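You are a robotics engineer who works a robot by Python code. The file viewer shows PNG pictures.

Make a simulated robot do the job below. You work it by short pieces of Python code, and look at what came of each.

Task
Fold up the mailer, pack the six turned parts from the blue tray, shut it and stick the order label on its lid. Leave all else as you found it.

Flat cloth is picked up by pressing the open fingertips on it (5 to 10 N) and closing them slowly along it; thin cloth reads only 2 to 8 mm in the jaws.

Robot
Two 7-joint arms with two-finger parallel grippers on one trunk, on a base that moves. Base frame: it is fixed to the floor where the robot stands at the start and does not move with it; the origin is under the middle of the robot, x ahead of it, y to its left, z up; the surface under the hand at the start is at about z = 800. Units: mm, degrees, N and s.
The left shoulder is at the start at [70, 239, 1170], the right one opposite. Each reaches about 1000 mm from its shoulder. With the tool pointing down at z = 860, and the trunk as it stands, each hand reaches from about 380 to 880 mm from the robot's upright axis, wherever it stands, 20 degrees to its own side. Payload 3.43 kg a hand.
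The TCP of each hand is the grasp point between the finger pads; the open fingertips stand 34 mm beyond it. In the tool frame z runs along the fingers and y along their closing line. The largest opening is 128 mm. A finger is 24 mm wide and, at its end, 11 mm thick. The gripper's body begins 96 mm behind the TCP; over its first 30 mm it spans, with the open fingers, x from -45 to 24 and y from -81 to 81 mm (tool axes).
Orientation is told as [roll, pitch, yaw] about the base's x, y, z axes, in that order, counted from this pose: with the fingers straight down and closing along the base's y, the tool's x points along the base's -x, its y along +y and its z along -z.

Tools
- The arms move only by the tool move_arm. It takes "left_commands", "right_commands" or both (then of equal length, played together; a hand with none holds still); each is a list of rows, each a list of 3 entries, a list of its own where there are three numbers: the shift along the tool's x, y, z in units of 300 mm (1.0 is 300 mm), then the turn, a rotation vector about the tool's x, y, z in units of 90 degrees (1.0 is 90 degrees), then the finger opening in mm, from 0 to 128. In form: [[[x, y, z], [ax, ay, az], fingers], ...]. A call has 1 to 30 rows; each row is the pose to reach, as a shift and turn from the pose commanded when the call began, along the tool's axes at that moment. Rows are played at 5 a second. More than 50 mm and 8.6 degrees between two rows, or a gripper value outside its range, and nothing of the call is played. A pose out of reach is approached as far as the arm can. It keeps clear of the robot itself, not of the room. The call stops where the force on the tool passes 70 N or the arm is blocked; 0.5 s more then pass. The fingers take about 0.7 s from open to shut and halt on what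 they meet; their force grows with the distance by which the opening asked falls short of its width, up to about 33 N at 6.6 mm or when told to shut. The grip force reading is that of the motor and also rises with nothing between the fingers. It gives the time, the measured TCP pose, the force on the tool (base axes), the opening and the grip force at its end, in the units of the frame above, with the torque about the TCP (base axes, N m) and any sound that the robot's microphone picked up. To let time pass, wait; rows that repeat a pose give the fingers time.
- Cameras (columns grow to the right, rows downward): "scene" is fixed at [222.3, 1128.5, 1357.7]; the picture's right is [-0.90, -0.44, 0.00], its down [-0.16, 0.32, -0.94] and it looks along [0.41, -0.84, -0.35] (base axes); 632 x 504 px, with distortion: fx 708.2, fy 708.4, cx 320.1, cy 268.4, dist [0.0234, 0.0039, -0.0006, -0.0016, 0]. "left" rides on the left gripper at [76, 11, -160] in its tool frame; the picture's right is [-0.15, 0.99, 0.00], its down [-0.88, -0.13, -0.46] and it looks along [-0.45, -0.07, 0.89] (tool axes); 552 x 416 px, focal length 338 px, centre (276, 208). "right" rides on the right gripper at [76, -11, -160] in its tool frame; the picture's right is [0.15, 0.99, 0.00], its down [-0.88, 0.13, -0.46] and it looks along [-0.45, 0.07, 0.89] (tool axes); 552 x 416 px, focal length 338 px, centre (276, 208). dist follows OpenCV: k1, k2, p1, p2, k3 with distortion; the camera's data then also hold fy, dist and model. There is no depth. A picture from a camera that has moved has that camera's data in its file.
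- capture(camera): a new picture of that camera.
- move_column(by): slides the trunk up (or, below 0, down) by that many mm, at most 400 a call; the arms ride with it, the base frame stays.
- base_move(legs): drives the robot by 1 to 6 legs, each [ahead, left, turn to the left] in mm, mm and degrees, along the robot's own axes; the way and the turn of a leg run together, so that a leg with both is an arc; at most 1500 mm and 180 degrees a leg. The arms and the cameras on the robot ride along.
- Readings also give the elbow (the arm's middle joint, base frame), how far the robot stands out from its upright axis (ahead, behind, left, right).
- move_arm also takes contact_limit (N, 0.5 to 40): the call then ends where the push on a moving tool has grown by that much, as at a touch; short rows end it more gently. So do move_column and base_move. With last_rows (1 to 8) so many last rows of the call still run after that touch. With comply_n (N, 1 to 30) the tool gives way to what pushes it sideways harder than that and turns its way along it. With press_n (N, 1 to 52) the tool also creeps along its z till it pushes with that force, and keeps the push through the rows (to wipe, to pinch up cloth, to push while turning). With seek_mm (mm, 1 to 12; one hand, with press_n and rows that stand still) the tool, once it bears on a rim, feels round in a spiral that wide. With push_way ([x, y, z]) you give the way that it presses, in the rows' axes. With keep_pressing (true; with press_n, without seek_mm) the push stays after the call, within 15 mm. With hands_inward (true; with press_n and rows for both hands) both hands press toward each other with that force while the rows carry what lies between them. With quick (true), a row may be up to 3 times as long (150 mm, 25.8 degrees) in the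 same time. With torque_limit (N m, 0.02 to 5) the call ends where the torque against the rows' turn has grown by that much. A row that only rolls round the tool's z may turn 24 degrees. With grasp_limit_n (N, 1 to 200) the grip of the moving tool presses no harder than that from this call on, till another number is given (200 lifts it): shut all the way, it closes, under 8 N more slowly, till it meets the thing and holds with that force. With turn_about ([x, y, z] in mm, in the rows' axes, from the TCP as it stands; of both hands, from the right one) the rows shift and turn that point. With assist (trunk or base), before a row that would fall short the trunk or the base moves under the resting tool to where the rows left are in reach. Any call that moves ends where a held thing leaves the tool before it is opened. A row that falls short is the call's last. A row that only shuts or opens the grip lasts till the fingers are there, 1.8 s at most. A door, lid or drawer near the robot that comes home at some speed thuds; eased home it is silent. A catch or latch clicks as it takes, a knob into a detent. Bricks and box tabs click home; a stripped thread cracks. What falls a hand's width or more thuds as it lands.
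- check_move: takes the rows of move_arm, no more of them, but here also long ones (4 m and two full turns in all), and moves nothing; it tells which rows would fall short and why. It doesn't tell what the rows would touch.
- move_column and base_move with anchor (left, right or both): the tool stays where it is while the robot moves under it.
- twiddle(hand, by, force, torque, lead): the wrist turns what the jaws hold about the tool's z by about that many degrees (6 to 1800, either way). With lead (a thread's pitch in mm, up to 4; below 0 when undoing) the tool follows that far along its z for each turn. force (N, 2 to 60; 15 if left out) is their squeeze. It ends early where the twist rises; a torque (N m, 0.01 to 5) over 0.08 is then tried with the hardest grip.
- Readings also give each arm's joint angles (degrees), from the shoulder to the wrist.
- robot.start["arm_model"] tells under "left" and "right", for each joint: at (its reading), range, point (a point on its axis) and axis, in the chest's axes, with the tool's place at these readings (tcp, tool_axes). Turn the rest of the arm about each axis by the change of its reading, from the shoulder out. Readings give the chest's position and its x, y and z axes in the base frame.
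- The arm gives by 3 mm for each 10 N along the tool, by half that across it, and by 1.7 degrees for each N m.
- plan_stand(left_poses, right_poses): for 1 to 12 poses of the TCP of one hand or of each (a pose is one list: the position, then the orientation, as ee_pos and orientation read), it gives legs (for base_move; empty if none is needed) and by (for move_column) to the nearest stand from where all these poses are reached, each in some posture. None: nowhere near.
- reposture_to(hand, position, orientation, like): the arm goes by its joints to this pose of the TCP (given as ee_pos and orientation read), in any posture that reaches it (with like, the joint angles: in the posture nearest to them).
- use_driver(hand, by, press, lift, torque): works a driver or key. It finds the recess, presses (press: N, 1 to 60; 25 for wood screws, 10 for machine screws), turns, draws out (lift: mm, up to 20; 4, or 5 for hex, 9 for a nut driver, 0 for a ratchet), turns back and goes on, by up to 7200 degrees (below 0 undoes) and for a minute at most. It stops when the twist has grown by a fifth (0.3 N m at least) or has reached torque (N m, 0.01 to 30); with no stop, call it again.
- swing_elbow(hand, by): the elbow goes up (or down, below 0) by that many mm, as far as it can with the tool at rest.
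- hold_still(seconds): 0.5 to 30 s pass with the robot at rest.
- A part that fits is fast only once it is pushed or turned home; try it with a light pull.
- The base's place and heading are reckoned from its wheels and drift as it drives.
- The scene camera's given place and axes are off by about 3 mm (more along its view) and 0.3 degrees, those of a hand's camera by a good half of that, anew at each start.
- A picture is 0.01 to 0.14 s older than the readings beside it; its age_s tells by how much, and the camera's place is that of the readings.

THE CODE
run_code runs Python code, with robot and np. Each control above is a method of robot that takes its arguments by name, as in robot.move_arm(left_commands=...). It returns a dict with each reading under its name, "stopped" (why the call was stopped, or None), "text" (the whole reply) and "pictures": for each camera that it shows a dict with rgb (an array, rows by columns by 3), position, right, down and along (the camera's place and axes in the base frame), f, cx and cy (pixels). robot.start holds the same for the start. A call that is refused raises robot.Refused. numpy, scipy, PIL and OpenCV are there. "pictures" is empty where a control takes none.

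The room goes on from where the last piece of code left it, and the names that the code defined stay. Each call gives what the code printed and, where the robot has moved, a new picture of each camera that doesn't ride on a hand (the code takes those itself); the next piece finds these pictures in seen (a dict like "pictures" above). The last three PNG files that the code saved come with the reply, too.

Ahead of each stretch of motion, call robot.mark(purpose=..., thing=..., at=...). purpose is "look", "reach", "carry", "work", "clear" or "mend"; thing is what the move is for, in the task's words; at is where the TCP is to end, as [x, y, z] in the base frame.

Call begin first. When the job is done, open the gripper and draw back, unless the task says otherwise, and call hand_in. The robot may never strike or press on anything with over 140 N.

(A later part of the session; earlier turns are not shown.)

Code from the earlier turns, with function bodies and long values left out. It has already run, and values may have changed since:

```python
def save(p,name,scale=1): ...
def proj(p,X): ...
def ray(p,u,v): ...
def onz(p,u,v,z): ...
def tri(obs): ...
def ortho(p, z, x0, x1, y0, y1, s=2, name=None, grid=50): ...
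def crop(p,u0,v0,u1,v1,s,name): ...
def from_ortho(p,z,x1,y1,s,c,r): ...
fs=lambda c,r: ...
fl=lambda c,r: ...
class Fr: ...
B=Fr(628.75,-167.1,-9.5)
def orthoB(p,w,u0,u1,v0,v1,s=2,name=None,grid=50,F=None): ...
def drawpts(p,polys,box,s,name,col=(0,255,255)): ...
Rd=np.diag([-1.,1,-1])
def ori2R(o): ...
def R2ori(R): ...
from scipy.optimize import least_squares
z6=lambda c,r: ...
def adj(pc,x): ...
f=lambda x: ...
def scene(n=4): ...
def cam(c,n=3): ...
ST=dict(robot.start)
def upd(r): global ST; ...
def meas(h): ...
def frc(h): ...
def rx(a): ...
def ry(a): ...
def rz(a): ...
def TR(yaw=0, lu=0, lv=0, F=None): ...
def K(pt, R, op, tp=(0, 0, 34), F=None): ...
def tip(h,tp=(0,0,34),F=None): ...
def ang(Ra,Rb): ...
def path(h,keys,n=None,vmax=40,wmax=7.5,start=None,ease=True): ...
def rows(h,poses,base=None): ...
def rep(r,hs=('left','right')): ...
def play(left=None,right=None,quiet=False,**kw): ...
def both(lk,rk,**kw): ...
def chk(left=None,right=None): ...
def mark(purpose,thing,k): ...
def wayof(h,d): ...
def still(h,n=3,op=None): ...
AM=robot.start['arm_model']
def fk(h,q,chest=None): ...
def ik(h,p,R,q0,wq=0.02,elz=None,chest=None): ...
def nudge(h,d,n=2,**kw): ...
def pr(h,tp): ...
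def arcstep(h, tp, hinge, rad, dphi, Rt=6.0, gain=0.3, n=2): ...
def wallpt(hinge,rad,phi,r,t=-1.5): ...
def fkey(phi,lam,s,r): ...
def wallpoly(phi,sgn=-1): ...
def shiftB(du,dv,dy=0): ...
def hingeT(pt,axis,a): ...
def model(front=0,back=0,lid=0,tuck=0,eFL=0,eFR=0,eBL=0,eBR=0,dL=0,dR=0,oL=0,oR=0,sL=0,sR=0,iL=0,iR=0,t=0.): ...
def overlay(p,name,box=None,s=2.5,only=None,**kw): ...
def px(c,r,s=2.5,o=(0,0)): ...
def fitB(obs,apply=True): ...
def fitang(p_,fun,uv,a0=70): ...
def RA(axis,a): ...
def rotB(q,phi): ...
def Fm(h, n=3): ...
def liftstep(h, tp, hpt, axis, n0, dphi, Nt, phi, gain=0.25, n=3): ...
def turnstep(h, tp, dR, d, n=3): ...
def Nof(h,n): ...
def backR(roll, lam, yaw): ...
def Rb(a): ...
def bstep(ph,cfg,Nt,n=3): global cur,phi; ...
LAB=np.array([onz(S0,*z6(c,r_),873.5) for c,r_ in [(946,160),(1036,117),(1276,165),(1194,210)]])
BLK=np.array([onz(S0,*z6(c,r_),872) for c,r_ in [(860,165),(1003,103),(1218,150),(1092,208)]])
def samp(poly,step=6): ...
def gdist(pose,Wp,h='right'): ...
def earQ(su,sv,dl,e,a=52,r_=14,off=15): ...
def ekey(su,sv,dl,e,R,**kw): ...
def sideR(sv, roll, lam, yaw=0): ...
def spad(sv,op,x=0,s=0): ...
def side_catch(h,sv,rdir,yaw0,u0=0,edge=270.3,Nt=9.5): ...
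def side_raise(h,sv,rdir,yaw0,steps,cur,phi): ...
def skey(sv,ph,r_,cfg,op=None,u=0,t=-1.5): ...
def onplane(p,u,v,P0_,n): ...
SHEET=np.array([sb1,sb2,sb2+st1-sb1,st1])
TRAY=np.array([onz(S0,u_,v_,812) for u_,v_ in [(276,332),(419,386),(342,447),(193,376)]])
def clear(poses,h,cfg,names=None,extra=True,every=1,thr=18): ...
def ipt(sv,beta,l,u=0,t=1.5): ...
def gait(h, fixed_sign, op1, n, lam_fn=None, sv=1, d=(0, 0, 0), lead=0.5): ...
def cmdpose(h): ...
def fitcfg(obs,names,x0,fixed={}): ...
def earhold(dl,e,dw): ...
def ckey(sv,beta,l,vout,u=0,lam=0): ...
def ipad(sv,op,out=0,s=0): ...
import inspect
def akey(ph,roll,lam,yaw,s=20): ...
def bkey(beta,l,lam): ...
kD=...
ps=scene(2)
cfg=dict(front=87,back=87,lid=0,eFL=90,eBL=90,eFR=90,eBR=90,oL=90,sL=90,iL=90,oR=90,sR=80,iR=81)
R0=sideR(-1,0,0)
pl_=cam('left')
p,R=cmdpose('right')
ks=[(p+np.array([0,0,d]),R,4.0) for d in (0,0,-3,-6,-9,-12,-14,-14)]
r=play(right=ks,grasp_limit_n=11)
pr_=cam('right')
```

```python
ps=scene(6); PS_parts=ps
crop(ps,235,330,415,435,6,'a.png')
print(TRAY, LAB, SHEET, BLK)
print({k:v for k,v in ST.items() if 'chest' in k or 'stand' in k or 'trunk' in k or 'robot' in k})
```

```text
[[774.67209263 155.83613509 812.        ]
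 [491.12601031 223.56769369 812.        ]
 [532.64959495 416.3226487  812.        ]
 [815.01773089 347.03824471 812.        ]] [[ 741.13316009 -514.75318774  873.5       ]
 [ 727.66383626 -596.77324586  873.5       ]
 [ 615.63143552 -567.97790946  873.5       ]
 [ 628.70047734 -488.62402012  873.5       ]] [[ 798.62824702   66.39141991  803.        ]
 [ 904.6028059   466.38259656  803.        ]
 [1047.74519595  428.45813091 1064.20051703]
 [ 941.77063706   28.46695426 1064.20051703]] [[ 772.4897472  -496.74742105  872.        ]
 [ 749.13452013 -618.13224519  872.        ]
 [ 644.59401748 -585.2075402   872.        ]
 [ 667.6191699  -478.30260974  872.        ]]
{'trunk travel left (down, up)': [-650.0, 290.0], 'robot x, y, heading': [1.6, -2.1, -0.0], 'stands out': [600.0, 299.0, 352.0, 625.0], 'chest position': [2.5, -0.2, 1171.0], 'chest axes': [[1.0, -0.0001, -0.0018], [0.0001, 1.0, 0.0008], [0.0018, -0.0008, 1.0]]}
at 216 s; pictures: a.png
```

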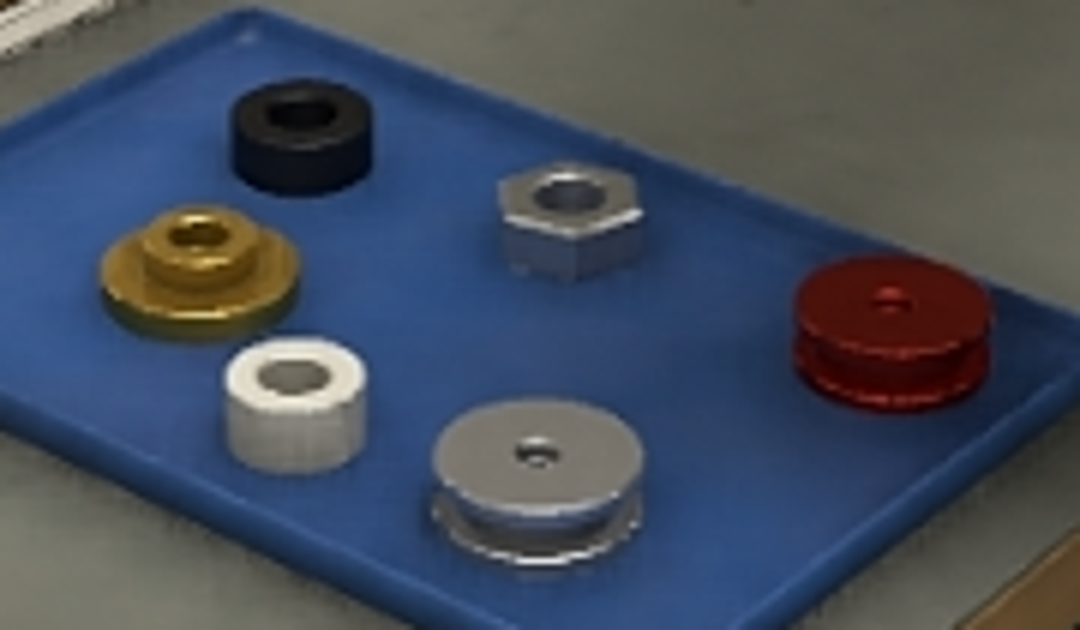

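```python
o=(235,330)
obs={'black':((302,113),143,(302,194)),'nut':((570,197),150,(573,281)),'red':((892,302),198,(892,411)),'brass':((199,235),200,(199,341)),'white':((295,376),142,(297,473)),'grey':((538,453),211,(538,569))}
def circ(c,r,z,n=40): a=np.linspace(0,2*np.pi,n); return np.c_[c[0]+r*np.cos(a),c[1]+r*np.sin(a),np.full(n,z)]
PARTS={}; Z0=803
for k,(tc,wd,bt) in obs.items():
    tcp_=px(*tc,6,o); btp=px(*bt,6,o)
    def f(x):
        q=proj(ps,circ(x[:2],x[2],Z0,200)); 
        return np.r_[proj(ps,[x[0],x[1],Z0+x[3]])-tcp_, q[:,0].max()-q[:,0].min()-wd/6, q[:,1].max()-btp[1]]
    c=onz(ps,*tcp_,825); s=least_squares(f,[c[0],c[1],22,22]); PARTS[k]=s.x
    print(k,s.x[:2].round(1),'dia',round(2*s.x[2],1),'h',round(s.x[3],1),'box',B.L([s.x[0],s.x[1],800]).round(0))
```

```text
black [726.2 213.1] dia 39.5 h 14.4 box [154. 377.   0.]
nut [639.9 223.7] dia 39.9 h 14.0 box [ 68. 382.   0.]
red [541.9 242.3] dia 50.0 h 16.4 box [-32. 394.   0.]
brass [716.1 288.1] dia 51.9 h 16.2 box [139. 451.   0.]
white [660.1 339.5] dia 34.7 h 16.4 box [ 80. 499.   0.]
grey [592.5 344. ] dia 50.2 h 15.5 box [ 12. 499.   0.]
at 216 s; pictures: none, as the robot has not moved
```

```python
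HH=np.array([80.5,0,74.2])
def er(th): a=np.radians(th); return np.array([-np.sin(a),0,np.cos(a)])
def ed(th): a=np.radians(th); return np.array([-np.cos(a),0,-np.sin(a)])
EV=np.array([0,1.,0])
def fdir(sv,th,ph): a=np.radians(ph); return sv*np.cos(a)*EV+np.sin(a)*ed(th)
def fpt(sv,th,ph,r,d): return HH+r*er(th)+sv*107.5*EV+d*fdir(sv,th,ph)
def fR(sv,th,ph,al):
    a=np.radians(al); f=fdir(sv,th,ph); z=-(np.cos(a)*er(th)+np.sin(a)*f); x=-(np.cos(a)*f-np.sin(a)*er(th))
    return B.R@np.c_[x,np.cross(z,x),z]
def fkey(sv,th,ph,al,op,r=100,d=42,back=0):
    return K(fpt(sv,th,ph,r,d),fR(sv,th,ph,al),op,(0,0,34+back))
def pose6(k): return [*np.round(k[0],1).tolist(),*np.round(R2ori(k[1]),1).tolist()]
for sv,h,al in ((1,'left',12),(-1,'right',38)):
    for ch in ([0,0,0],[-100,-100,0],[-160,-130,0]):
        q=np.array([60,50,-80,100,-90,80,0.]) if h=='right' else np.array([86,12,-96,97,-96,84,0.])
        print(h,ch)
        for th,ph in [(-3,0),(-3,45),(0,92),(25,92),(48,92)]:
            k=fkey(sv,th,ph,al,4)
            q,e=ik(h,k[0]-np.array(ch),k[1],q)
            print('  ',th,ph,'wrist',(k[0]-k[1][:,2]*260).round(0),q.round(0),round(e,1))
print(AM['left']['range'],AM['right']['range'])
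```

```text
left [0, 0, 0]
   -3 0 wrist [ 662.   51. 1261.] [ 92.  17. -82.  81. -81.  89. -28.] 0.0
   -3 45 wrist [ 587.   26. 1265.] [ 94.  18. -84.  95. -89.  87.  29.] 0.0
   0 92 wrist [ 532.  -47. 1262.] [ 96.  10. -87.  98. -96.  92.  86.] 0.0
   25 92 wrist [ 378.  -37. 1182.] [  92.   10.  -94.  123. -125.   99.  110.] 0.0
   48 92 wrist [ 278.  -31. 1057.] [  87.    2. -112.  132. -155.  114.  126.] 0.0
left [-100, -100, 0]
   -3 0 wrist [ 662.   51. 1261.] [ 92.  17. -82.  58. -81.  93. -51.] 0.0
   -3 45 wrist [ 587.   26. 1265.] [ 93.  23. -84.  79. -88.  88.   7.] 0.0
   0 92 wrist [ 532.  -47. 1262.] [ 94.  19. -86.  87. -98.  91.  66.] 0.0
   25 92 wrist [ 378.  -37. 1182.] [  87.   26.  -88.  117. -129.   90.   89.] 0.0
   48 92 wrist [ 278.  -31. 1057.] [  85.   24. -108.  130. -164.   96.  110.] 0.0
left [-160, -130, 0]
   -3 0 wrist [ 662.   51. 1261.] [ 93.   8. -83.  29. -83.  96. -71.] 0.1
   -3 45 wrist [ 587.   26. 1265.] [ 93.  20. -84.  62. -88.  88.  -6.] 0.0
   0 92 wrist [ 532.  -47. 1262.] [ 94.  18. -86.  74. -98.  89.  54.] 0.0
   25 92 wrist [ 378.  -37. 1182.] [  86.   28.  -86.  108. -129.   84.   79.] 0.0
   48 92 wrist [ 278.  -31. 1057.] [  85.   29. -107.  122. -164.   85.  104.] 0.0
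right [0, 0, 0]
   -3 0 wrist [ 623. -489. 1205.] [ 70.  57. -57.  87. -68.  88. -56.] 0.0
   -3 45 wrist [ 470. -413. 1214.] [ 63.  68. -53. 120. -95.  69.   8.] 0.0
   0 92 wrist [ 399. -243. 1206.] [  64.   50.  -54.  138. -130.  106.   75.] 0.0
   25 92 wrist [ 280. -235. 1081.] [ 114.   33. -147.  144. -164.   90.  138.] 59.5
   48 92 wrist [ 226. -231.  931.] [ 103.   19. -147.  144. -164.  115.  153.] 114.1
right [-100, -100, 0]
   -3 0 wrist [ 623. -489. 1205.] [ 76.  39. -60.  69. -74.  88. -56.] 0.0
   -3 45 wrist [ 470. -413. 1214.] [  68.   47.  -54.  106. -105.   77.   12.] 0.0
   0 92 wrist [ 399. -243. 1206.] [  67.   31.  -57.  118. -139.  108.   69.] 0.0
   25 92 wrist [ 280. -235. 1081.] [  91.   35. -111.  135. -164.   98.  112.] 0.1
   48 92 wrist [ 226. -231.  931.] [ 101.    6. -147.  131. -164.  115.  156.] 45.5
right [-160, -130, 0]
   -3 0 wrist [ 623. -489. 1205.] [ 81.  28. -62.  50. -76.  89. -64.] 0.0
   -3 45 wrist [ 470. -413. 1214.] [  71.   39.  -56.   94. -106.   76.    7.] 0.0
   0 92 wrist [ 399. -243. 1206.] [  69.   25.  -58.  106. -141.  103.   65.] 0.0
   25 92 wrist [ 280. -235. 1081.] [  84.   32. -101.  124. -164.   93.  102.] 0.0
   48 92 wrist [ 226. -231.  931.] [ 101.    3. -147.  121. -164.  109.  154.] 33.4
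[[-66.0, 170.0], [-23.0, 147.0], [-147.0, 147.0], [2.0, 144.0], [-164.0, 164.0], [-115.0, 115.0], [-172.0, 172.0]] [[-66.0, 170.0], [-23.0, 147.0], [-147.0, 147.0], [2.0, 144.0], [-164.0, 164.0], [-115.0, 115.0], [-172.0, 172.0]]
at 216 s; pictures: none, as the robot has not moved
```

```python
seq=[(-3,0),(-3,45),(0,92),(25,92),(48,92)]
LP=[pose6(fkey(1,th,ph,12,4)) for th,ph in seq]; RP=[pose6(fkey(-1,th,ph,38,4)) for th,ph in seq]
print(LP,RP)
r=robot.plan_stand(left_poses=LP,right_poses=RP); print(r.get('text',r))
print([np.round(x,0) for x in fk('left',np.array(ST['left_joint angles']))[2]])
```

```text
[[645.0, -2.2, 1007.3, 3.1, 12.0, 86.9], [609.5, -14.2, 1009.1, 2.2, 9.9, 131.6], [585.8, -49.1, 1007.5, 0.0, 12.0, 178.2], [534.2, -45.7, 974.2, 1.1, 37.0, 178.7], [503.1, -43.7, 926.9, 3.0, 59.9, -179.9]] [[623.1, -328.4, 1000.8, -3.8, 37.9, -96.1], [580.0, -307.1, 1003.1, -2.6, 35.8, -140.3], [558.0, -258.9, 1001.0, 0.0, 38.0, 174.2], [510.5, -255.7, 962.5, -1.9, 63.0, 172.8], [484.8, -254.0, 912.3, -20.3, 85.7, 154.6]]
legs: [[0.0, -75.0, 0.0]]
by: 100.0
[array([  69.,  165., 1171.]), array([  69.,  242., 1171.]), array([ 194.,  267., 1161.]), array([ 493.,  294., 1132.]), array([ 533.,  190., 1117.]), array([ 549.,  -37., 1092.]), array([ 550.,  -37., 1037.])]
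at 216 s; pictures: scene
```

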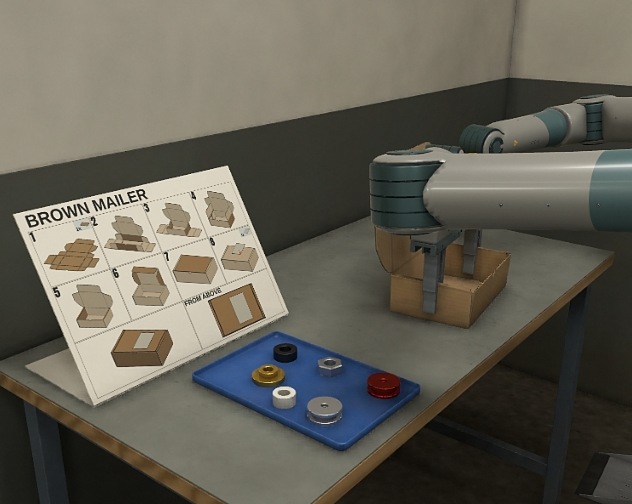

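```python
def margin(h,q): rg=np.array(AM[h]['range']); return np.minimum(q-rg[:,0],rg[:,1]-q).min()
seq=[(-3,0),(-3,23),(-3,45),(-2,70),(0,92),(12,92),(25,92),(38,92)]
for ch in ([0,0,0],[-120,-60,0],[-180,-60,0],[-180,-60,100],[-180,-100,-80],[-220,-60,0],[-200,0,0]):
    print(ch)
    for sv,h,al,r_,d_ in ((1,'left',3,100,42),(-1,'right',20,85,58)):
        q=np.array([78,40,-75,80,-80,88,-50.]) if h=='right' else np.array([86,12,-90,80,-90,88,-20.])
        out=[]
        for th,ph in seq:
            k=fkey(sv,th,ph,al,4,r_,d_)
            q,e=ik(h,k[0]-np.array(ch),k[1],q); out.append((q.round(0).astype(int).tolist(),round(e,1)))
        print('  ',h,out[0],out[4],out[-1])
```

```text
[0, 0, 0]
   left ([94, 12, -85, 78, -83, 95, -27], np.float64(0.0)) ([98, 9, -90, 90, -85, 91, 79], np.float64(0.0)) ([95, 8, -102, 127, -130, 97, 119], np.float64(0.0))
   right ([82, 55, -71, 90, -77, 92, -50], np.float64(0.0)) ([83, 53, -74, 128, -107, 97, 77], np.float64(0.0)) ([110, 33, -147, 144, -164, 88, 138], np.float64(57.0))
[-120, -60, 0]
   left ([94, 5, -86, 44, -86, 97, -54], np.float64(0.0)) ([96, 9, -89, 67, -88, 93, 56], np.float64(0.0)) ([89, 21, -96, 116, -134, 87, 97], np.float64(0.0))
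   right ([86, 36, -74, 62, -80, 93, -59], np.float64(0.0)) ([85, 38, -77, 104, -110, 94, 69], np.float64(0.0)) ([90, 41, -115, 133, -164, 88, 111], np.float64(0.1))
[-180, -60, 0]
   left ([95, -9, -89, 10, -86, 95, -75], np.float64(19.6)) ([96, -18, -91, 2, -88, 96, 18], np.float64(27.4)) ([90, -23, -90, 2, -105, 76, 28], np.float64(200.7))
   right ([89, 24, -76, 35, -82, 95, -74], np.float64(0.0)) ([87, 34, -79, 91, -110, 90, 61], np.float64(0.0)) ([77, 43, -95, 123, -164, 84, 95], np.float64(0.0))
[-180, -60, 100]
   left ([88, -9, -90, 10, -87, 88, -75], np.float64(17.3)) ([88, -18, -92, 2, -90, 89, 18], np.float64(29.8)) ([79, -23, -90, 2, -112, 64, 32], np.float64(193.8))
   right ([82, 24, -76, 34, -83, 88, -77], np.float64(0.0)) ([77, 34, -78, 91, -118, 85, 61], np.float64(0.0)) ([102, 20, -147, 116, -164, 72, 141], np.float64(14.0))
[-180, -100, -80]
   left ([101, -6, -88, 10, -85, 101, -77], np.float64(22.4)) ([102, -14, -90, 2, -87, 102, 15], np.float64(26.9)) ([99, -20, -93, 2, -98, 84, 23], np.float64(208.2))
   right ([96, 20, -75, 32, -81, 100, -70], np.float64(0.0)) ([96, 29, -81, 87, -103, 94, 63], np.float64(0.0)) ([83, 38, -89, 125, -154, 92, 92], np.float64(0.0))
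[-220, -60, 0]
   left ([95, -8, -90, 10, -85, 91, -75], np.float64(50.1)) ([96, -13, -94, 10, -85, 92, 21], np.float64(1.0)) ([92, 18, -99, 97, -130, 74, 86], np.float64(0.0))
   right ([92, 13, -77, 10, -83, 95, -87], np.float64(17.3)) ([94, -3, -87, 2, -96, 88, 12], np.float64(111.0)) ([84, -12, -102, 2, -110, 60, 39], np.float64(270.4))
[-200, 0, 0]
   left ([95, -12, -91, 10, -84, 91, -71], np.float64(46.8)) ([96, -18, -96, 10, -83, 92, 26], np.float64(2.2)) ([94, 11, -102, 95, -129, 75, 92], np.float64(0.0))
   right ([92, 18, -78, 10, -82, 97, -91], np.float64(10.8)) ([95, 2, -87, 2, -95, 90, 6], np.float64(128.0)) ([86, -2, -92, 2, -102, 60, 18], np.float64(293.7))
at 216 s; pictures: none, as the robot has not moved
```

```python
for sh in ([90,0,0],[110,0,0],[110,30,0],[130,30,0]):
    print(sh)
    for sv,h,al,r_,d_ in ((1,'left',20,85,58),(-1,'right',3,100,42)):
        q=np.array([78,40,-75,80,-80,88,-50.]) if h=='right' else np.array([86,12,-90,80,-90,88,-20.])
        out=[]
        for th,ph in seq:
            k=fkey(sv,th,ph,al,4,r_,d_)
            q,e=ik(h,k[0]+np.array(sh),k[1],q); out.append((q.round(0).astype(int).tolist(),round(float(e),1)))
        print('  ',h,out[0],out[4],out[-1])
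    for pt in [(22,-62,6),(22,-62,110)]:
        k=K(pt,TR(0,-8,0),50); q,e=ik('left',k[0]+np.array(sh),k[1],np.array([86,12,-90,80,-90,88,-90.])); print('   pack',q.round(0),round(e,1))
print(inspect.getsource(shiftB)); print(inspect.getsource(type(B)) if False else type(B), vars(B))
```

```text
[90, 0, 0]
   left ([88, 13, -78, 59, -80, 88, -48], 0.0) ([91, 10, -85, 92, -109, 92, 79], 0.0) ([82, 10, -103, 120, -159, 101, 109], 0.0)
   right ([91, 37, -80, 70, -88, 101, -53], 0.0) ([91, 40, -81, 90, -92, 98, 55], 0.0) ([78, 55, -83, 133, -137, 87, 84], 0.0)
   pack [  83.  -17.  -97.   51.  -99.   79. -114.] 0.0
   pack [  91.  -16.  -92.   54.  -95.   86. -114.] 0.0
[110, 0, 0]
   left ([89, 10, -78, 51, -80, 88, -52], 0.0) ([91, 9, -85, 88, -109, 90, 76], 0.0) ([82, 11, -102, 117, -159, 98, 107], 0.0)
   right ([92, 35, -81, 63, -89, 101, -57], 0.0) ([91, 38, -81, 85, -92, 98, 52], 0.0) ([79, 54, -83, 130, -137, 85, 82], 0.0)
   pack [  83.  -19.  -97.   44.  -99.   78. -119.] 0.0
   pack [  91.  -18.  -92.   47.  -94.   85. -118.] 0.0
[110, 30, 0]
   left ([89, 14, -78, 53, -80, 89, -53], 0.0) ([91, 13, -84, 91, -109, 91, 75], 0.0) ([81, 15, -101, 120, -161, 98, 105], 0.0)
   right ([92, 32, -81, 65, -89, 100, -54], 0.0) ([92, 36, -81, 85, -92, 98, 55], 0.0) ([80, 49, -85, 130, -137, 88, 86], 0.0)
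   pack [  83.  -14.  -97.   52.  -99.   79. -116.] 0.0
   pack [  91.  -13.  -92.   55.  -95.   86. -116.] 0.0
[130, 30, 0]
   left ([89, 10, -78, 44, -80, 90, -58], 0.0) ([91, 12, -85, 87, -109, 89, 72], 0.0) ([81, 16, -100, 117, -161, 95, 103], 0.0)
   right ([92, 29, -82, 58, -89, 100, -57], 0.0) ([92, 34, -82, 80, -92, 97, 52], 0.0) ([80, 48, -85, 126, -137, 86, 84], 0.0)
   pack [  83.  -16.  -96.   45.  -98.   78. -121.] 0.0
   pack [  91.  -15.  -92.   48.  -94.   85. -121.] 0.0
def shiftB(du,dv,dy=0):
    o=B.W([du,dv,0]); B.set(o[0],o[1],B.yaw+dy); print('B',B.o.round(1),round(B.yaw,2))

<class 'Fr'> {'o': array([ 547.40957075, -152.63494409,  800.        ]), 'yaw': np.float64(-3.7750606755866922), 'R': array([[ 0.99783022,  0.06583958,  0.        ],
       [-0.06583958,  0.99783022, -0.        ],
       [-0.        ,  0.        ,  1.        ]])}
at 216 s; pictures: none, as the robot has not moved
```

```python
SH=np.array([100.,25,0])
kl=[(meas('left')[0]+[0,0,-1.0],meas('left')[1],3.0)]; kr=[(meas('right')[0]+[0,0,-1.0],meas('right')[1],4.0)]
N=7; w_=np.array([0,.06,.22,.5,.78,.94,1.0])
pl=[(kl[0][0]+SH*s,kl[0][1],3.0) for s in w_]; prr=[(kr[0][0]+SH*s,kr[0][1],4.0) for s in w_]
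chk(left=pl,right=prr)
mark('carry','folded mailer',pl[-1])
r=play(left=pl,right=prr)
B.set(B.o[0]+100,B.o[1]+25,B.yaw)
rep(r)
cfg=dict(front=87,back=87,lid=0,eFL=90,eBL=90,eFR=90,eBR=90,oL=90,sL=90,iL=90,oR=90,sR=90,iR=90)
ps=scene(3); pr_=cam('right'); pl_=cam('left')
overlay(ps,'a.png',(280,110,550,330),3.5,**cfg)
overlay(pr_,'b.png',None,2,only=['front','base','back','sR'],**cfg)
overlay(pl_,'c.png',None,2,only=['front','base','back','sL'],**cfg)
```

```text
every row is in reach
left tip [ 97.3 145.2  19.5] F(uvw) [-4.3  1.3  9.7] T [ 0.   -0.61 -0.25] op 8.9 g 32.7 q [85, 10, -95, 78, -94, 84, -117]
right tip [ 96.9 -84.6  18.8] F(uvw) [ 1.1 -3.3 -0.4] T [-0.09  0.07 -0.19] op 9.4 g 12.2 q [79, 41, -86, 95, -99, 88, -122]
 t 217.4 stopped: None ["left joints allow a turn about the tool's z of: [50.0, -290.0]", "right joints allow a turn about the tool's z of: [300.0, -50.0]"]
left tip [ -0.8 113.6  19.5] F(uvw) [-4.3  1.3  9.7] T [ 0.   -0.61 -0.25] op 8.9 g 32.7 q [85, 10, -95, 78, -94, 84, -117]
right tip [  -1.2 -116.1   18.8] F(uvw) [ 1.1 -3.3 -0.4] T [-0.09  0.07 -0.19] op 9.4 g 12.2 q [79, 41, -86, 95, -99, 88, -122]
 t 217.4 stopped: None ["left joints allow a turn about the tool's z of: [50.0, -290.0]", "right joints allow a turn about the tool's z of: [300.0, -50.0]"]
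at 217 s; pictures: scene, a.png, b.png, c.png
```

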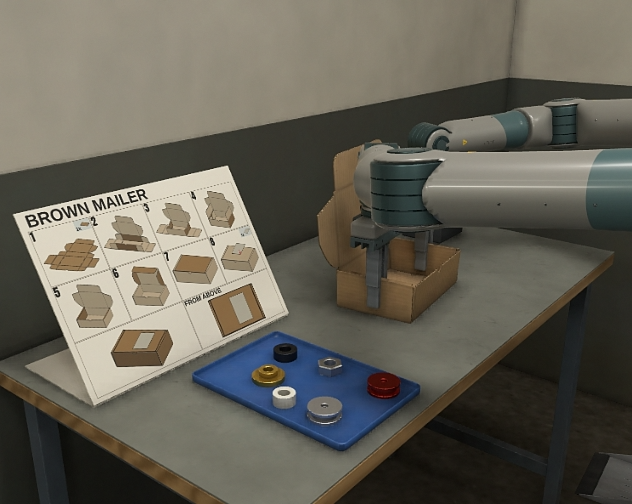

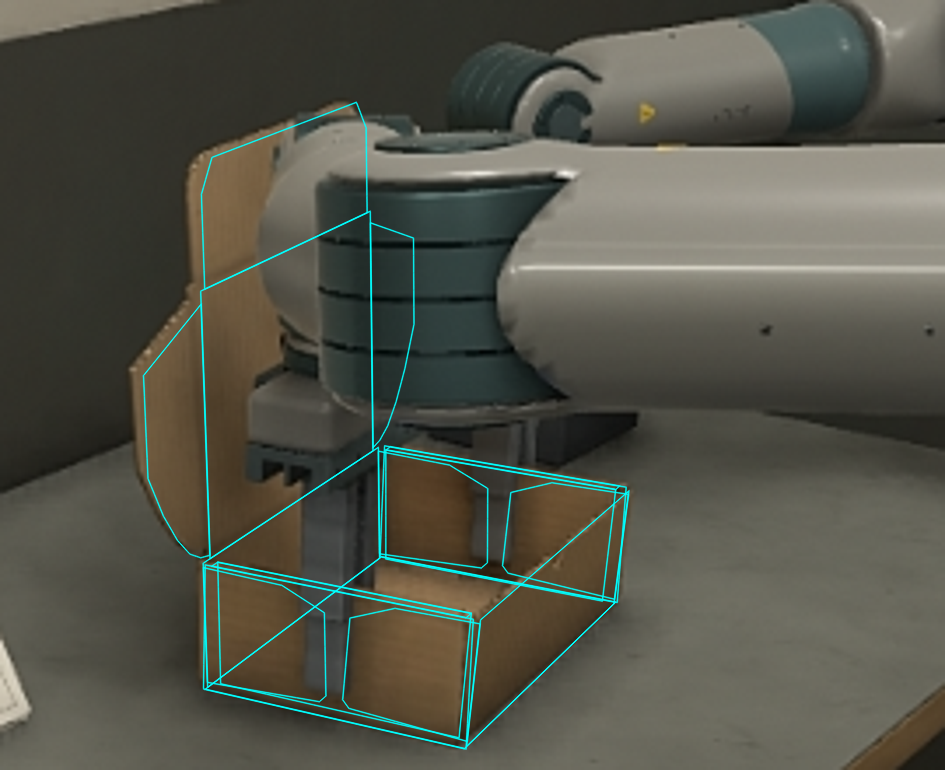

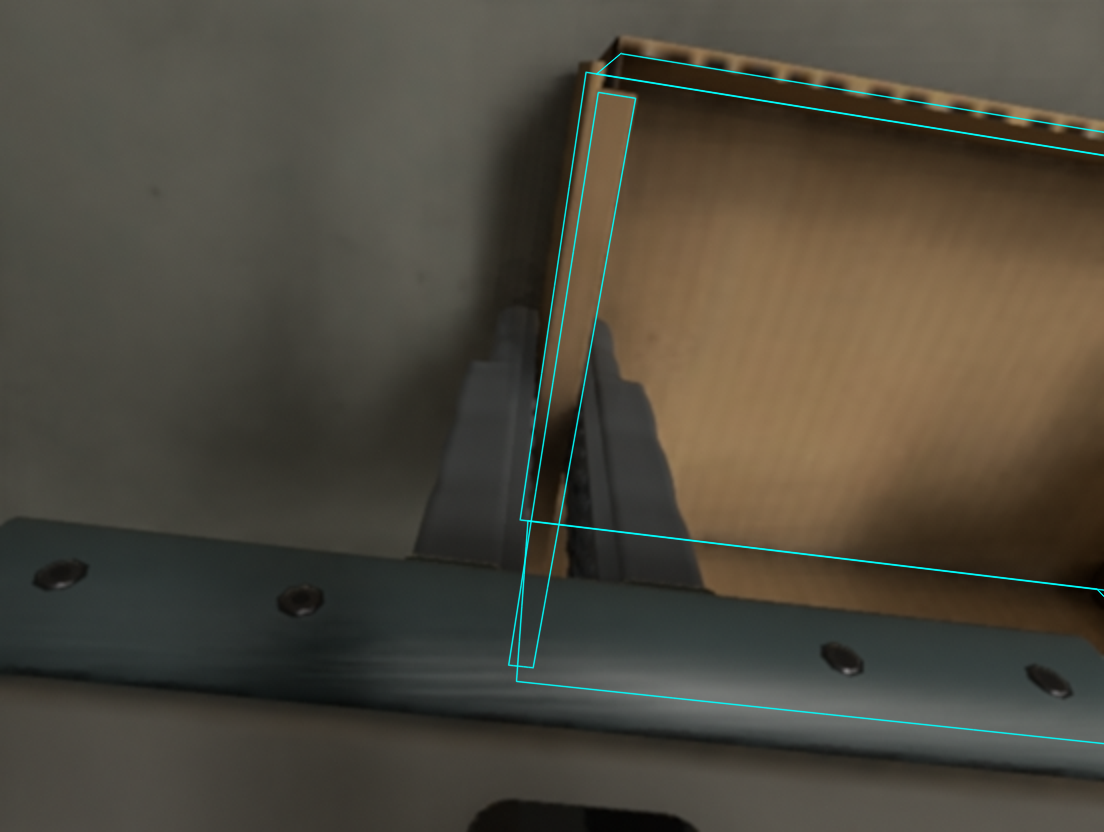

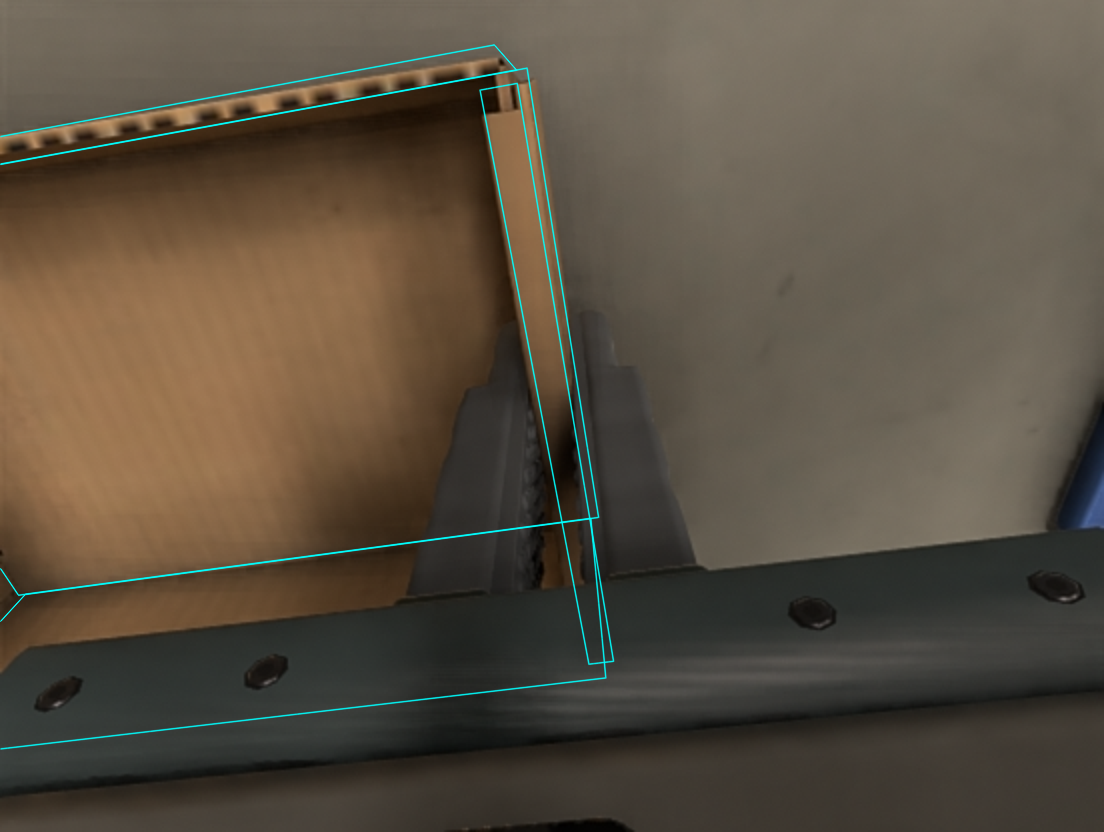

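```python
import itertools
def rect_d(c,ax,half,P):
    # distance of points P to rectangle centre c, axis ax (unit), half sizes (along ax, across)
    d=P-c; q=np.abs(np.c_[d@ax,d@np.array([-ax[1],ax[0]])])-half
    return np.linalg.norm(np.maximum(q,0),axis=1)+np.minimum(q.max(1),0)
RAD={'red':25,'grey':25,'brass':26,'black':20,'nut':20.5,'white':17.5}
GR={'red':25,'grey':25,'brass':15,'black':20,'nut':18,'white':17.5}
order=['red','grey','white','brass','nut','black']
def score(x,verbose=False):
    x=x.reshape(6,3); m=[]
    for i,k in enumerate(order):
        c=x[i,:2]; a=np.radians(x[i,2]); ax=np.array([-np.sin(a),np.cos(a)]); o=GR[k]+4
        m+= [c[0]-RAD[k]+68, 74-c[0]-RAD[k], 103-abs(c[1])-RAD[k], 7+(26-c[0])]
        for s in (1,-1):
            cs=c+s*ax*(o+20); ac=np.array([-ax[1],ax[0]])
            for t in (1,-1):
                p=cs+t*ac*12; m+=[110.5-abs(p[1]), p[0]-9+75.5, 75.5-p[0]]
            for j in range(i): m.append(rect_d(c+s*ax*(o+5.5),ax,np.array([5.5,12]),x[j:j+1,:2])[0]-RAD[order[j]])
        for j in range(i): m.append(np.linalg.norm(c-x[j,:2])-RAD[k]-RAD[order[j]])
    m=np.array(m)
    if verbose: print('min',m.min())
    return np.log(np.exp(-m/1.0).sum())+0.0004*(x[:,2]**2).sum()/6
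from scipy.optimize import minimize
rng=np.random.default_rng(0); best=None
for it in range(25):
    slots=np.array([(-35,-58),(-35,0),(-35,58),(22,-60),(22,0),(22,60)],float)[rng.permutation(6)]
    x0=np.c_[slots,rng.uniform(-15,15,6)].ravel()
    s=minimize(score,x0,method='L-BFGS-B',bounds=[(-50,28),(-80,80),(-30,30)]*6,options=dict(maxiter=60))
    if best is None or s.fun<best.fun: best=s
score(best.x,True); print(dict(zip(order,best.x.reshape(6,3).round(0).tolist())))
```

```text
min 5.39437591737218
{'red': [-36.0, 5.0, -2.0], 'grey': [26.0, 55.0, -0.0], 'white': [12.0, -7.0, -13.0], 'brass': [-33.0, 65.0, -1.0], 'nut': [25.0, -61.0, 8.0], 'black': [-38.0, -60.0, -1.0]}
at 217 s; pictures: none, as the robot has not moved
```

```python
CFG=dict(front=87,back=87,lid=-1,eFL=90,eBL=90,eFR=90,eBR=90,oL=90,sL=90,iL=90,oR=90,sR=90,iR=90)
def PR(psi,lean=8): return rz(psi)@ry(-lean)@Rd      # world yaw psi, hand leans toward its camera side
def KW(xyz,R,op): return (np.array(xyz,float)-R@np.array([0,0,34.]),R,float(op))
mL,mR=meas('left'),meas('right')
kl=[(mL[0],mL[1],26.),K((-2,114,50),TR(0,0,0),32),K((-8,116,98),TR(4,-3,0),40),K((-55,235,118),TR(42,0,0)@np.eye(3),52),KW([*PARTS['red'][:2],892],PR(76.6),58)]
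kr=[(mR[0],mR[1],26.),K((-1,-116,50),TR(0,0,0),32),K((-2,-120,98),TR(-4,0,0),36),K((10,-200,165),TR(-45,0,0),40),K((60,-255,225),TR(-90,0,-3),40)]
a,b=both(kl[1:],kr[1:],start=None)
def seg(h,k0,keys,n=None,**kw): return path(h,keys,n,start=k0,**kw)
a=seg('left',kl[0],kl[1:]); b=seg('right',kr[0],kr[1:],len(a)); a=seg('left',kl[0],kl[1:],len(b))
a=[kl[0],kl[0]]+a; b=[kr[0],kr[0]]+b
print(len(a),len(b)); chk(left=a,right=b)
clear(a,'left',CFG,names=['lid','dL','tuck','front','back','sL'],thr=25); clear(b,'right',CFG,names=['lid','dR','tuck','front','back','sR'],thr=25)
```

```text
16 16
every row is in reach
{'sL-fp': (7.9, 1), 'sL-fm': (10.9, 0)}
{'sR-fp': (8.5, 0), 'sR-fm': (10.4, 1), 'tuck-body': (18.4, 6)}
at 217 s; pictures: scene
```

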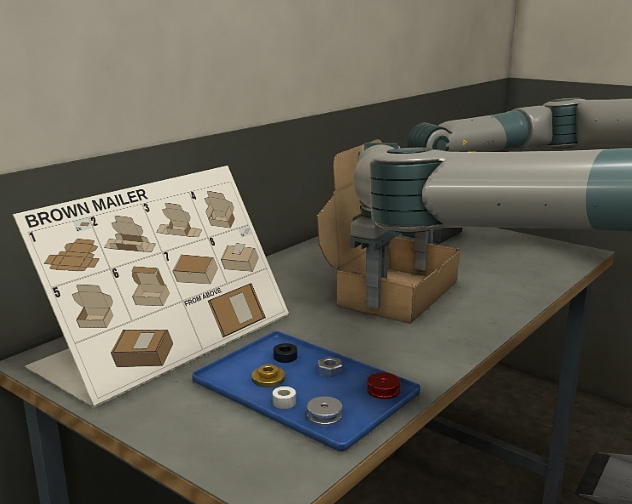

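```python
mark('reach','red pulley in the blue tray',a[-1])
r=play(left=a,right=b,grasp_limit_n=200)
ps=scene(4); pl_=cam('left'); PL_tray=pl_; PS_box=ps
def partpolys(keys=None):
    return [circ(v[:2],v[2],Z0+h) for k,v in PARTS.items() if keys is None or k in keys for h in (0,v[3])]
drawpts(pl_,partpolys()+[np.r_[TRAY,TRAY[:1]]],(0,0,552,416),2.2,'b.png')
overlay(ps,'a.png',(280,110,550,330),3.5,**CFG)
```

```text
left tip [-128.2  364.3   94.3] F(uvw) [ 0.1  0.1 -0.2] T [ 0.02 -0.03  0.02] op 57.9 g 0.0 q [93, 45, -95, 118, -94, 93, -31]
right tip [  62.4 -253.7  222.8] F(uvw) [-0.3  0.6 -0.2] T [ 0.   -0.02 -0.01] op 39.2 g 0.2 q [96, 46, -80, 75, -88, 104, -57]
 t 222.2 stopped: None ["left joints allow a turn about the tool's z of: [140.0, -200.0]", "right joints allow a turn about the tool's z of: [230.0, -110.0]"]
at 222 s; pictures: scene, b.png, a.png
```

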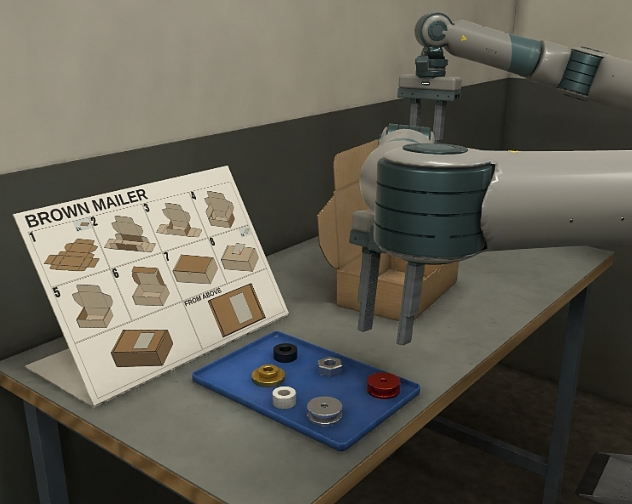

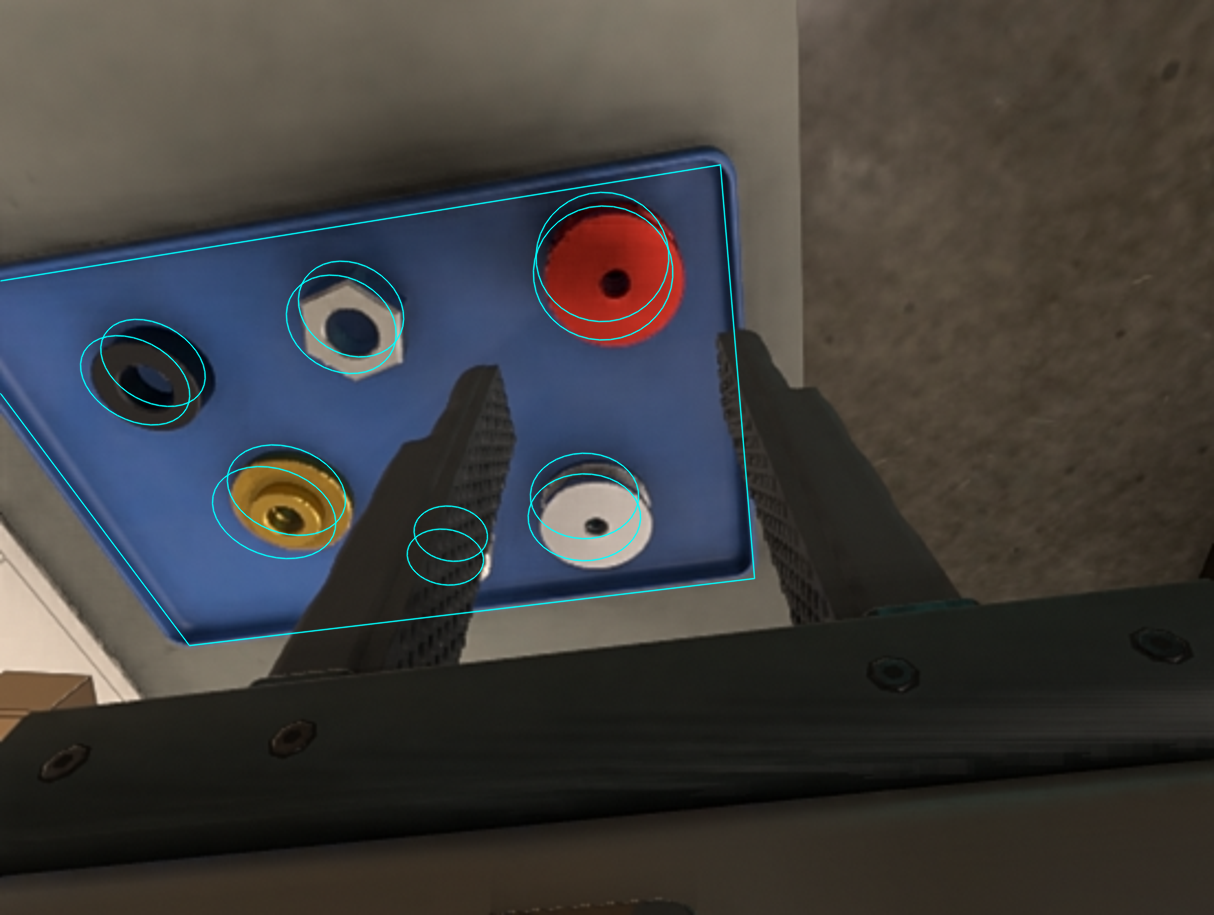

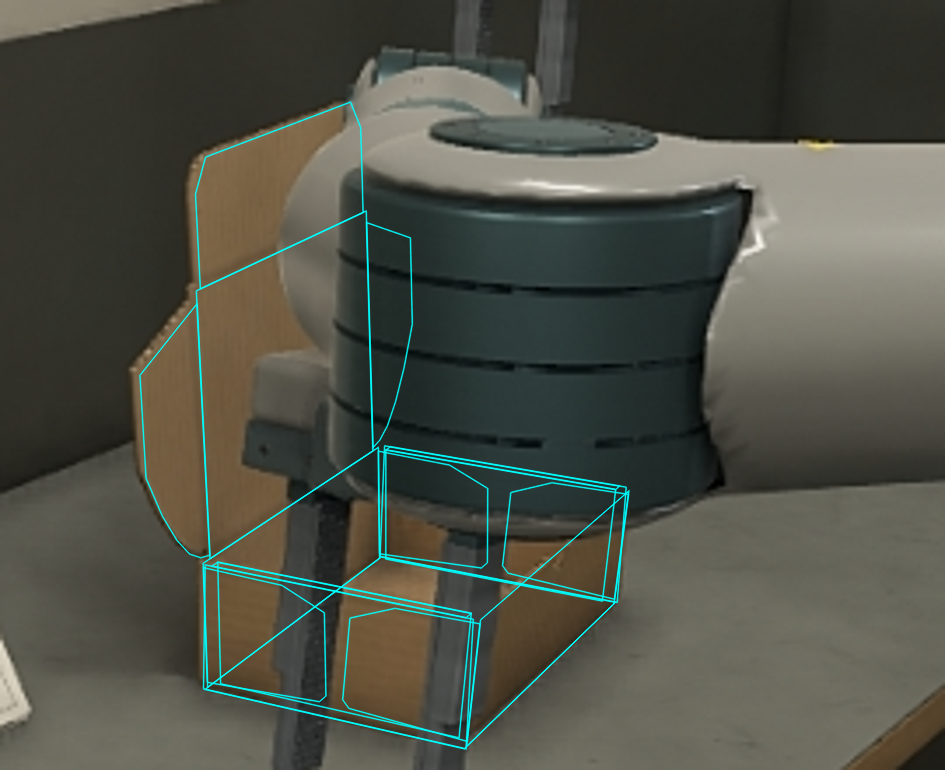

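```python
lo={'red':(616,283),'nut':(352,332),'black':(147,380),'brass':(285,519),'grey':(596,526)}
for k,c in lo.items():
    a_=px(*c,2.2); b_=px(*obs[k][0],6,o)
    s=least_squares(lambda X: np.r_[proj(pl_,X)-a_,proj(PS_parts,X)-b_],[*PARTS[k][:2],820])
    print(k,s.x.round(1),s.fun.round(1),(s.x[:2]-PARTS[k][:2]).round(1), onz(pl_,*a_,820).round(1))
crop(pl_,20,50,360,300,3.4,'b.png')
```

```text
red [538.7 245.8 821.5] [-0.5  0.4  1.2  0.3] [-3.2  3.6] [538.4 246.2 820. ]
nut [637.3 227.  818.5] [-0.3  0.3  0.6  0.4] [-2.7  3.3] [636.1 226.4 820. ]
black [723.1 214.7 816.7] [-0.6  0.6  1.2  1.2] [-3.1  1.6] [719.5 213.6 820. ]
brass [713.  291.6 820.6] [-0.4  0.3  0.6  0.6] [-3.1  3.5] [712.9 291.7 820. ]
grey [589.1 348.3 821.1] [-0.5  0.4  0.9  0.5] [-3.4  4.3] [588.7 348.9 820. ]
at 222 s; pictures: b.png
```

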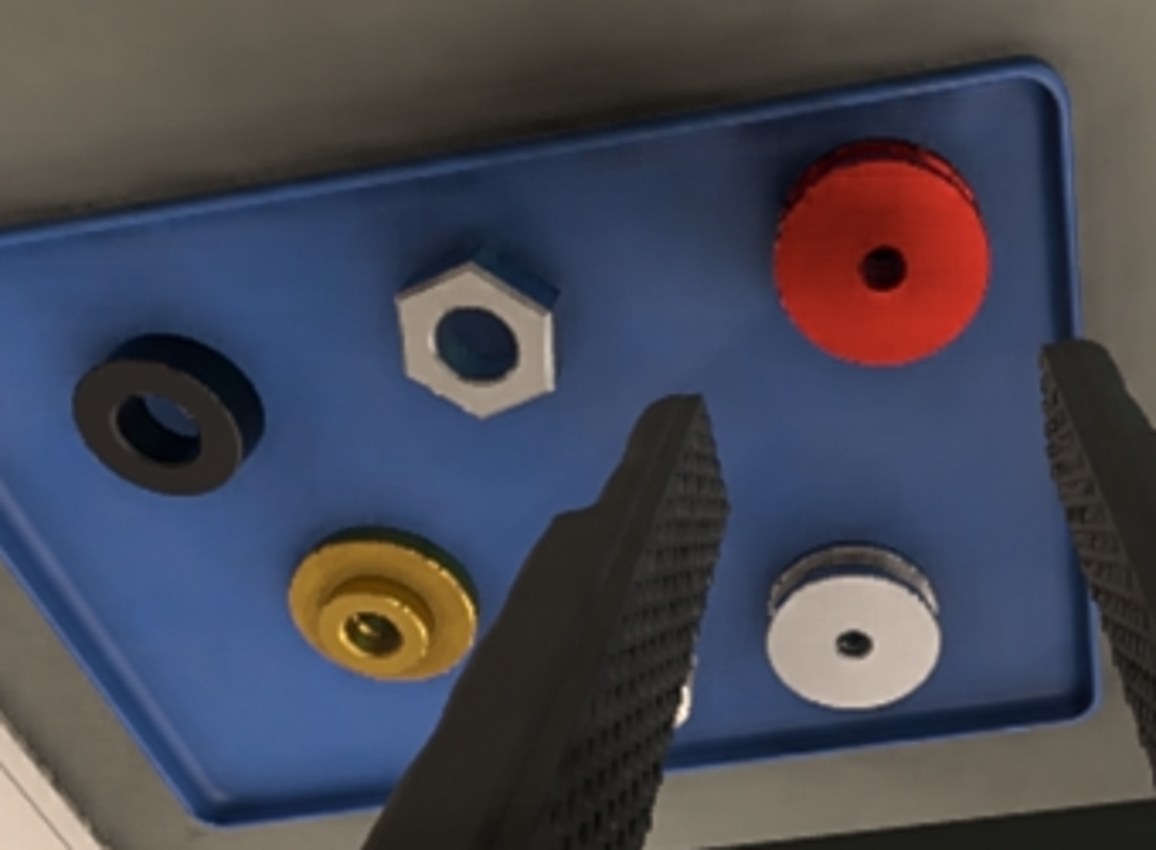

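```python
PP={'red':(538.5,246.0),'nut':(637.0,227.0),'black':(722.8,215.0),'brass':(713.0,291.7),'grey':(589.0,348.4),'white':(657.0,343.4)}
o2=(20,50)
print('rim',onz(pl_,*px(1062,260,3.4,o2),812).round(1), 'red edge',onz(pl_,*px(990,265,3.4,o2),821).round(1),onz(pl_,*px(775,262,3.4,o2),821).round(1))
nc=np.array([onz(pl_,*px(*c,3.4,o2),818.5) for c in [(395,297),(472,261),(552,311),(555,390),(482,418),(403,378)]])
c=nc.mean(0); aa=np.degrees(np.arctan2(*(nc-c)[:,[1,0]].T)); print(c.round(1),aa.round(1),np.linalg.norm(nc-c,axis=1).round(1), np.mod(aa,60).round(1))
print('brass hub',np.linalg.norm(onz(pl_,*px(320,620,3.4,o2),820.5)-onz(pl_,*px(428,640,3.4,o2),820.5)))
kg=KW([*PP['red'],807.8],PR(76.6),58)
mark('reach','red pulley',kg)
r=play(left=path('left',[KW([*PP['red'],840],PR(76.6),58),kg],vmax=25))
print(meas('left')[0]-kg[0])
save(cam('left'),'b.png',2)
```

```text
rim [499.2 263.9 812. ] red edge [515.3 254.7 821. ] [561.1 234.9 821. ]
[636.9 227.1 818.5] [ -58.3 -120.1 -178.5  121.2   60.4    2.1] [20.8 21.2 21.2 21.  20.5 21.7] [ 1.7 59.9  1.5  1.2  0.4  2.1]
brass hub 29.496281537307368
left tip [-133.7  364.6    8.9] F(uvw) [ 0.8 -0.  -0.4] T [-0.    0.01  0.  ] op 57.9 g 0.1 q [86, 44, -100, 116, -102, 86, -30]
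 t 223.8 stopped: None ["left joints allow a turn about the tool's z of: [140.0, -200.0]"]
[-0.50339547 -0.89693599  1.13088566]
at 224 s; pictures: scene, b.png
```

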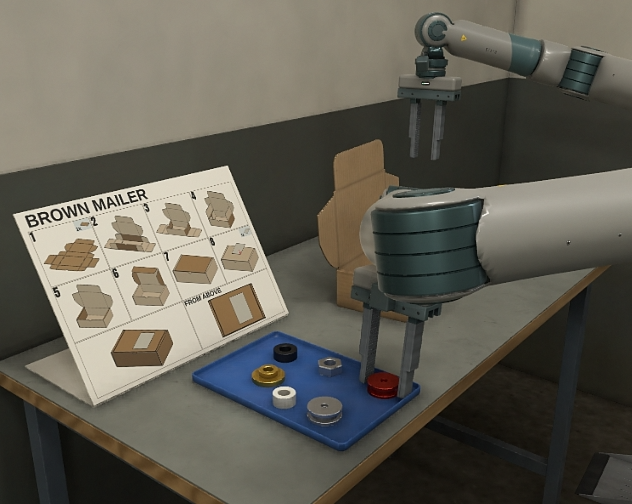

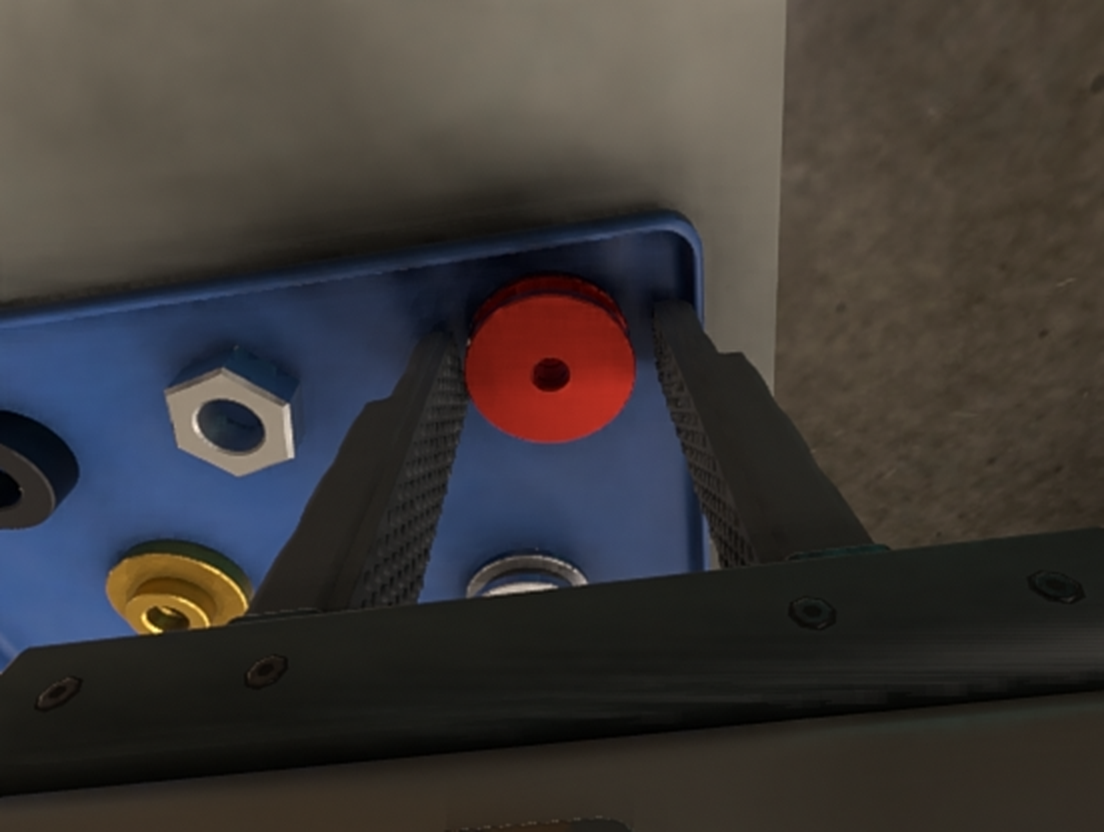

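```python
LAY={'red':(-36,5,-2),'grey':(25,55,0),'white':(12,-7,-13),'brass':(-33,65,-1),'nut':(25,-61,8),'black':(-38,-60,-1)}
def placeR(k): return PR(B.yaw+LAY[k][2])
def placeK(k,w,op): return KW(B.W([LAY[k][0],LAY[k][1],w]),placeR(k),op)
def carry_keys(k,psi,op,wend=92):
    p0=np.array([*PP[k],0.]); p1=B.W([LAY[k][0],LAY[k][1],0]); psi1=B.yaw+LAY[k][2]
    def mid(s,z,sr): q=p0+(p1-p0)*s; return KW([q[0],q[1],z],PR(psi+(psi1-psi)*sr),op)
    return [mid(0.0,835,0),mid(0.14,880,.15),mid(0.5,906,.6),mid(0.9,904,.97),mid(1,800+wend,1)]
def grip(k,psi,op,z,dxy=(0,0)):
    kg=KW([PP[k][0]+dxy[0],PP[k][1]+dxy[1],z],PR(psi),op)
    return [kg,kg,kg]
mark('carry','red pulley',placeK('red',7,40))
r=play(left=grip('red',76.6,40,807.8,(1.5,-0.3)))
zg=tip('left')[2]
if ST['left_opening']>44:
    pc=path('left',carry_keys('red',76.6,40)); clear(pc,'left',CFG,names=['lid','dL','tuck','front','back','sL'],thr=22)
    r=play(left=pc)
pl_=cam('left'); overlay(pl_,'b.png',None,2.2,only=['front','base','back','sL','sR','lid'],**CFG)
```

```text
left tip [-132.9  365.4    9.5] F(uvw) [-2.2  0.4  3.9] T [-0.01 -0.04  0.02] op 48.9 g 30.4 q [86, 44, -100, 116, -102, 86, -30]
 t 224.4 stopped: None ["left joints allow a turn about the tool's z of: [140.0, -210.0]"]
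{'tray-fm': (-3.2, 0), 'tray-fp': (0.0, 0)}
left tip [-37.    4.   87.7] F(uvw) [ 0.1 -0.6  0.1] T [-0.03 -0.01  0.  ] op 48.9 g 30.2 q [92, 1, -94, 85, -96, 85, -101]
 t 227.8 stopped: None ["left joints allow a turn about the tool's z of: [70.0, -280.0]"]
at 228 s; pictures: scene, b.png
```

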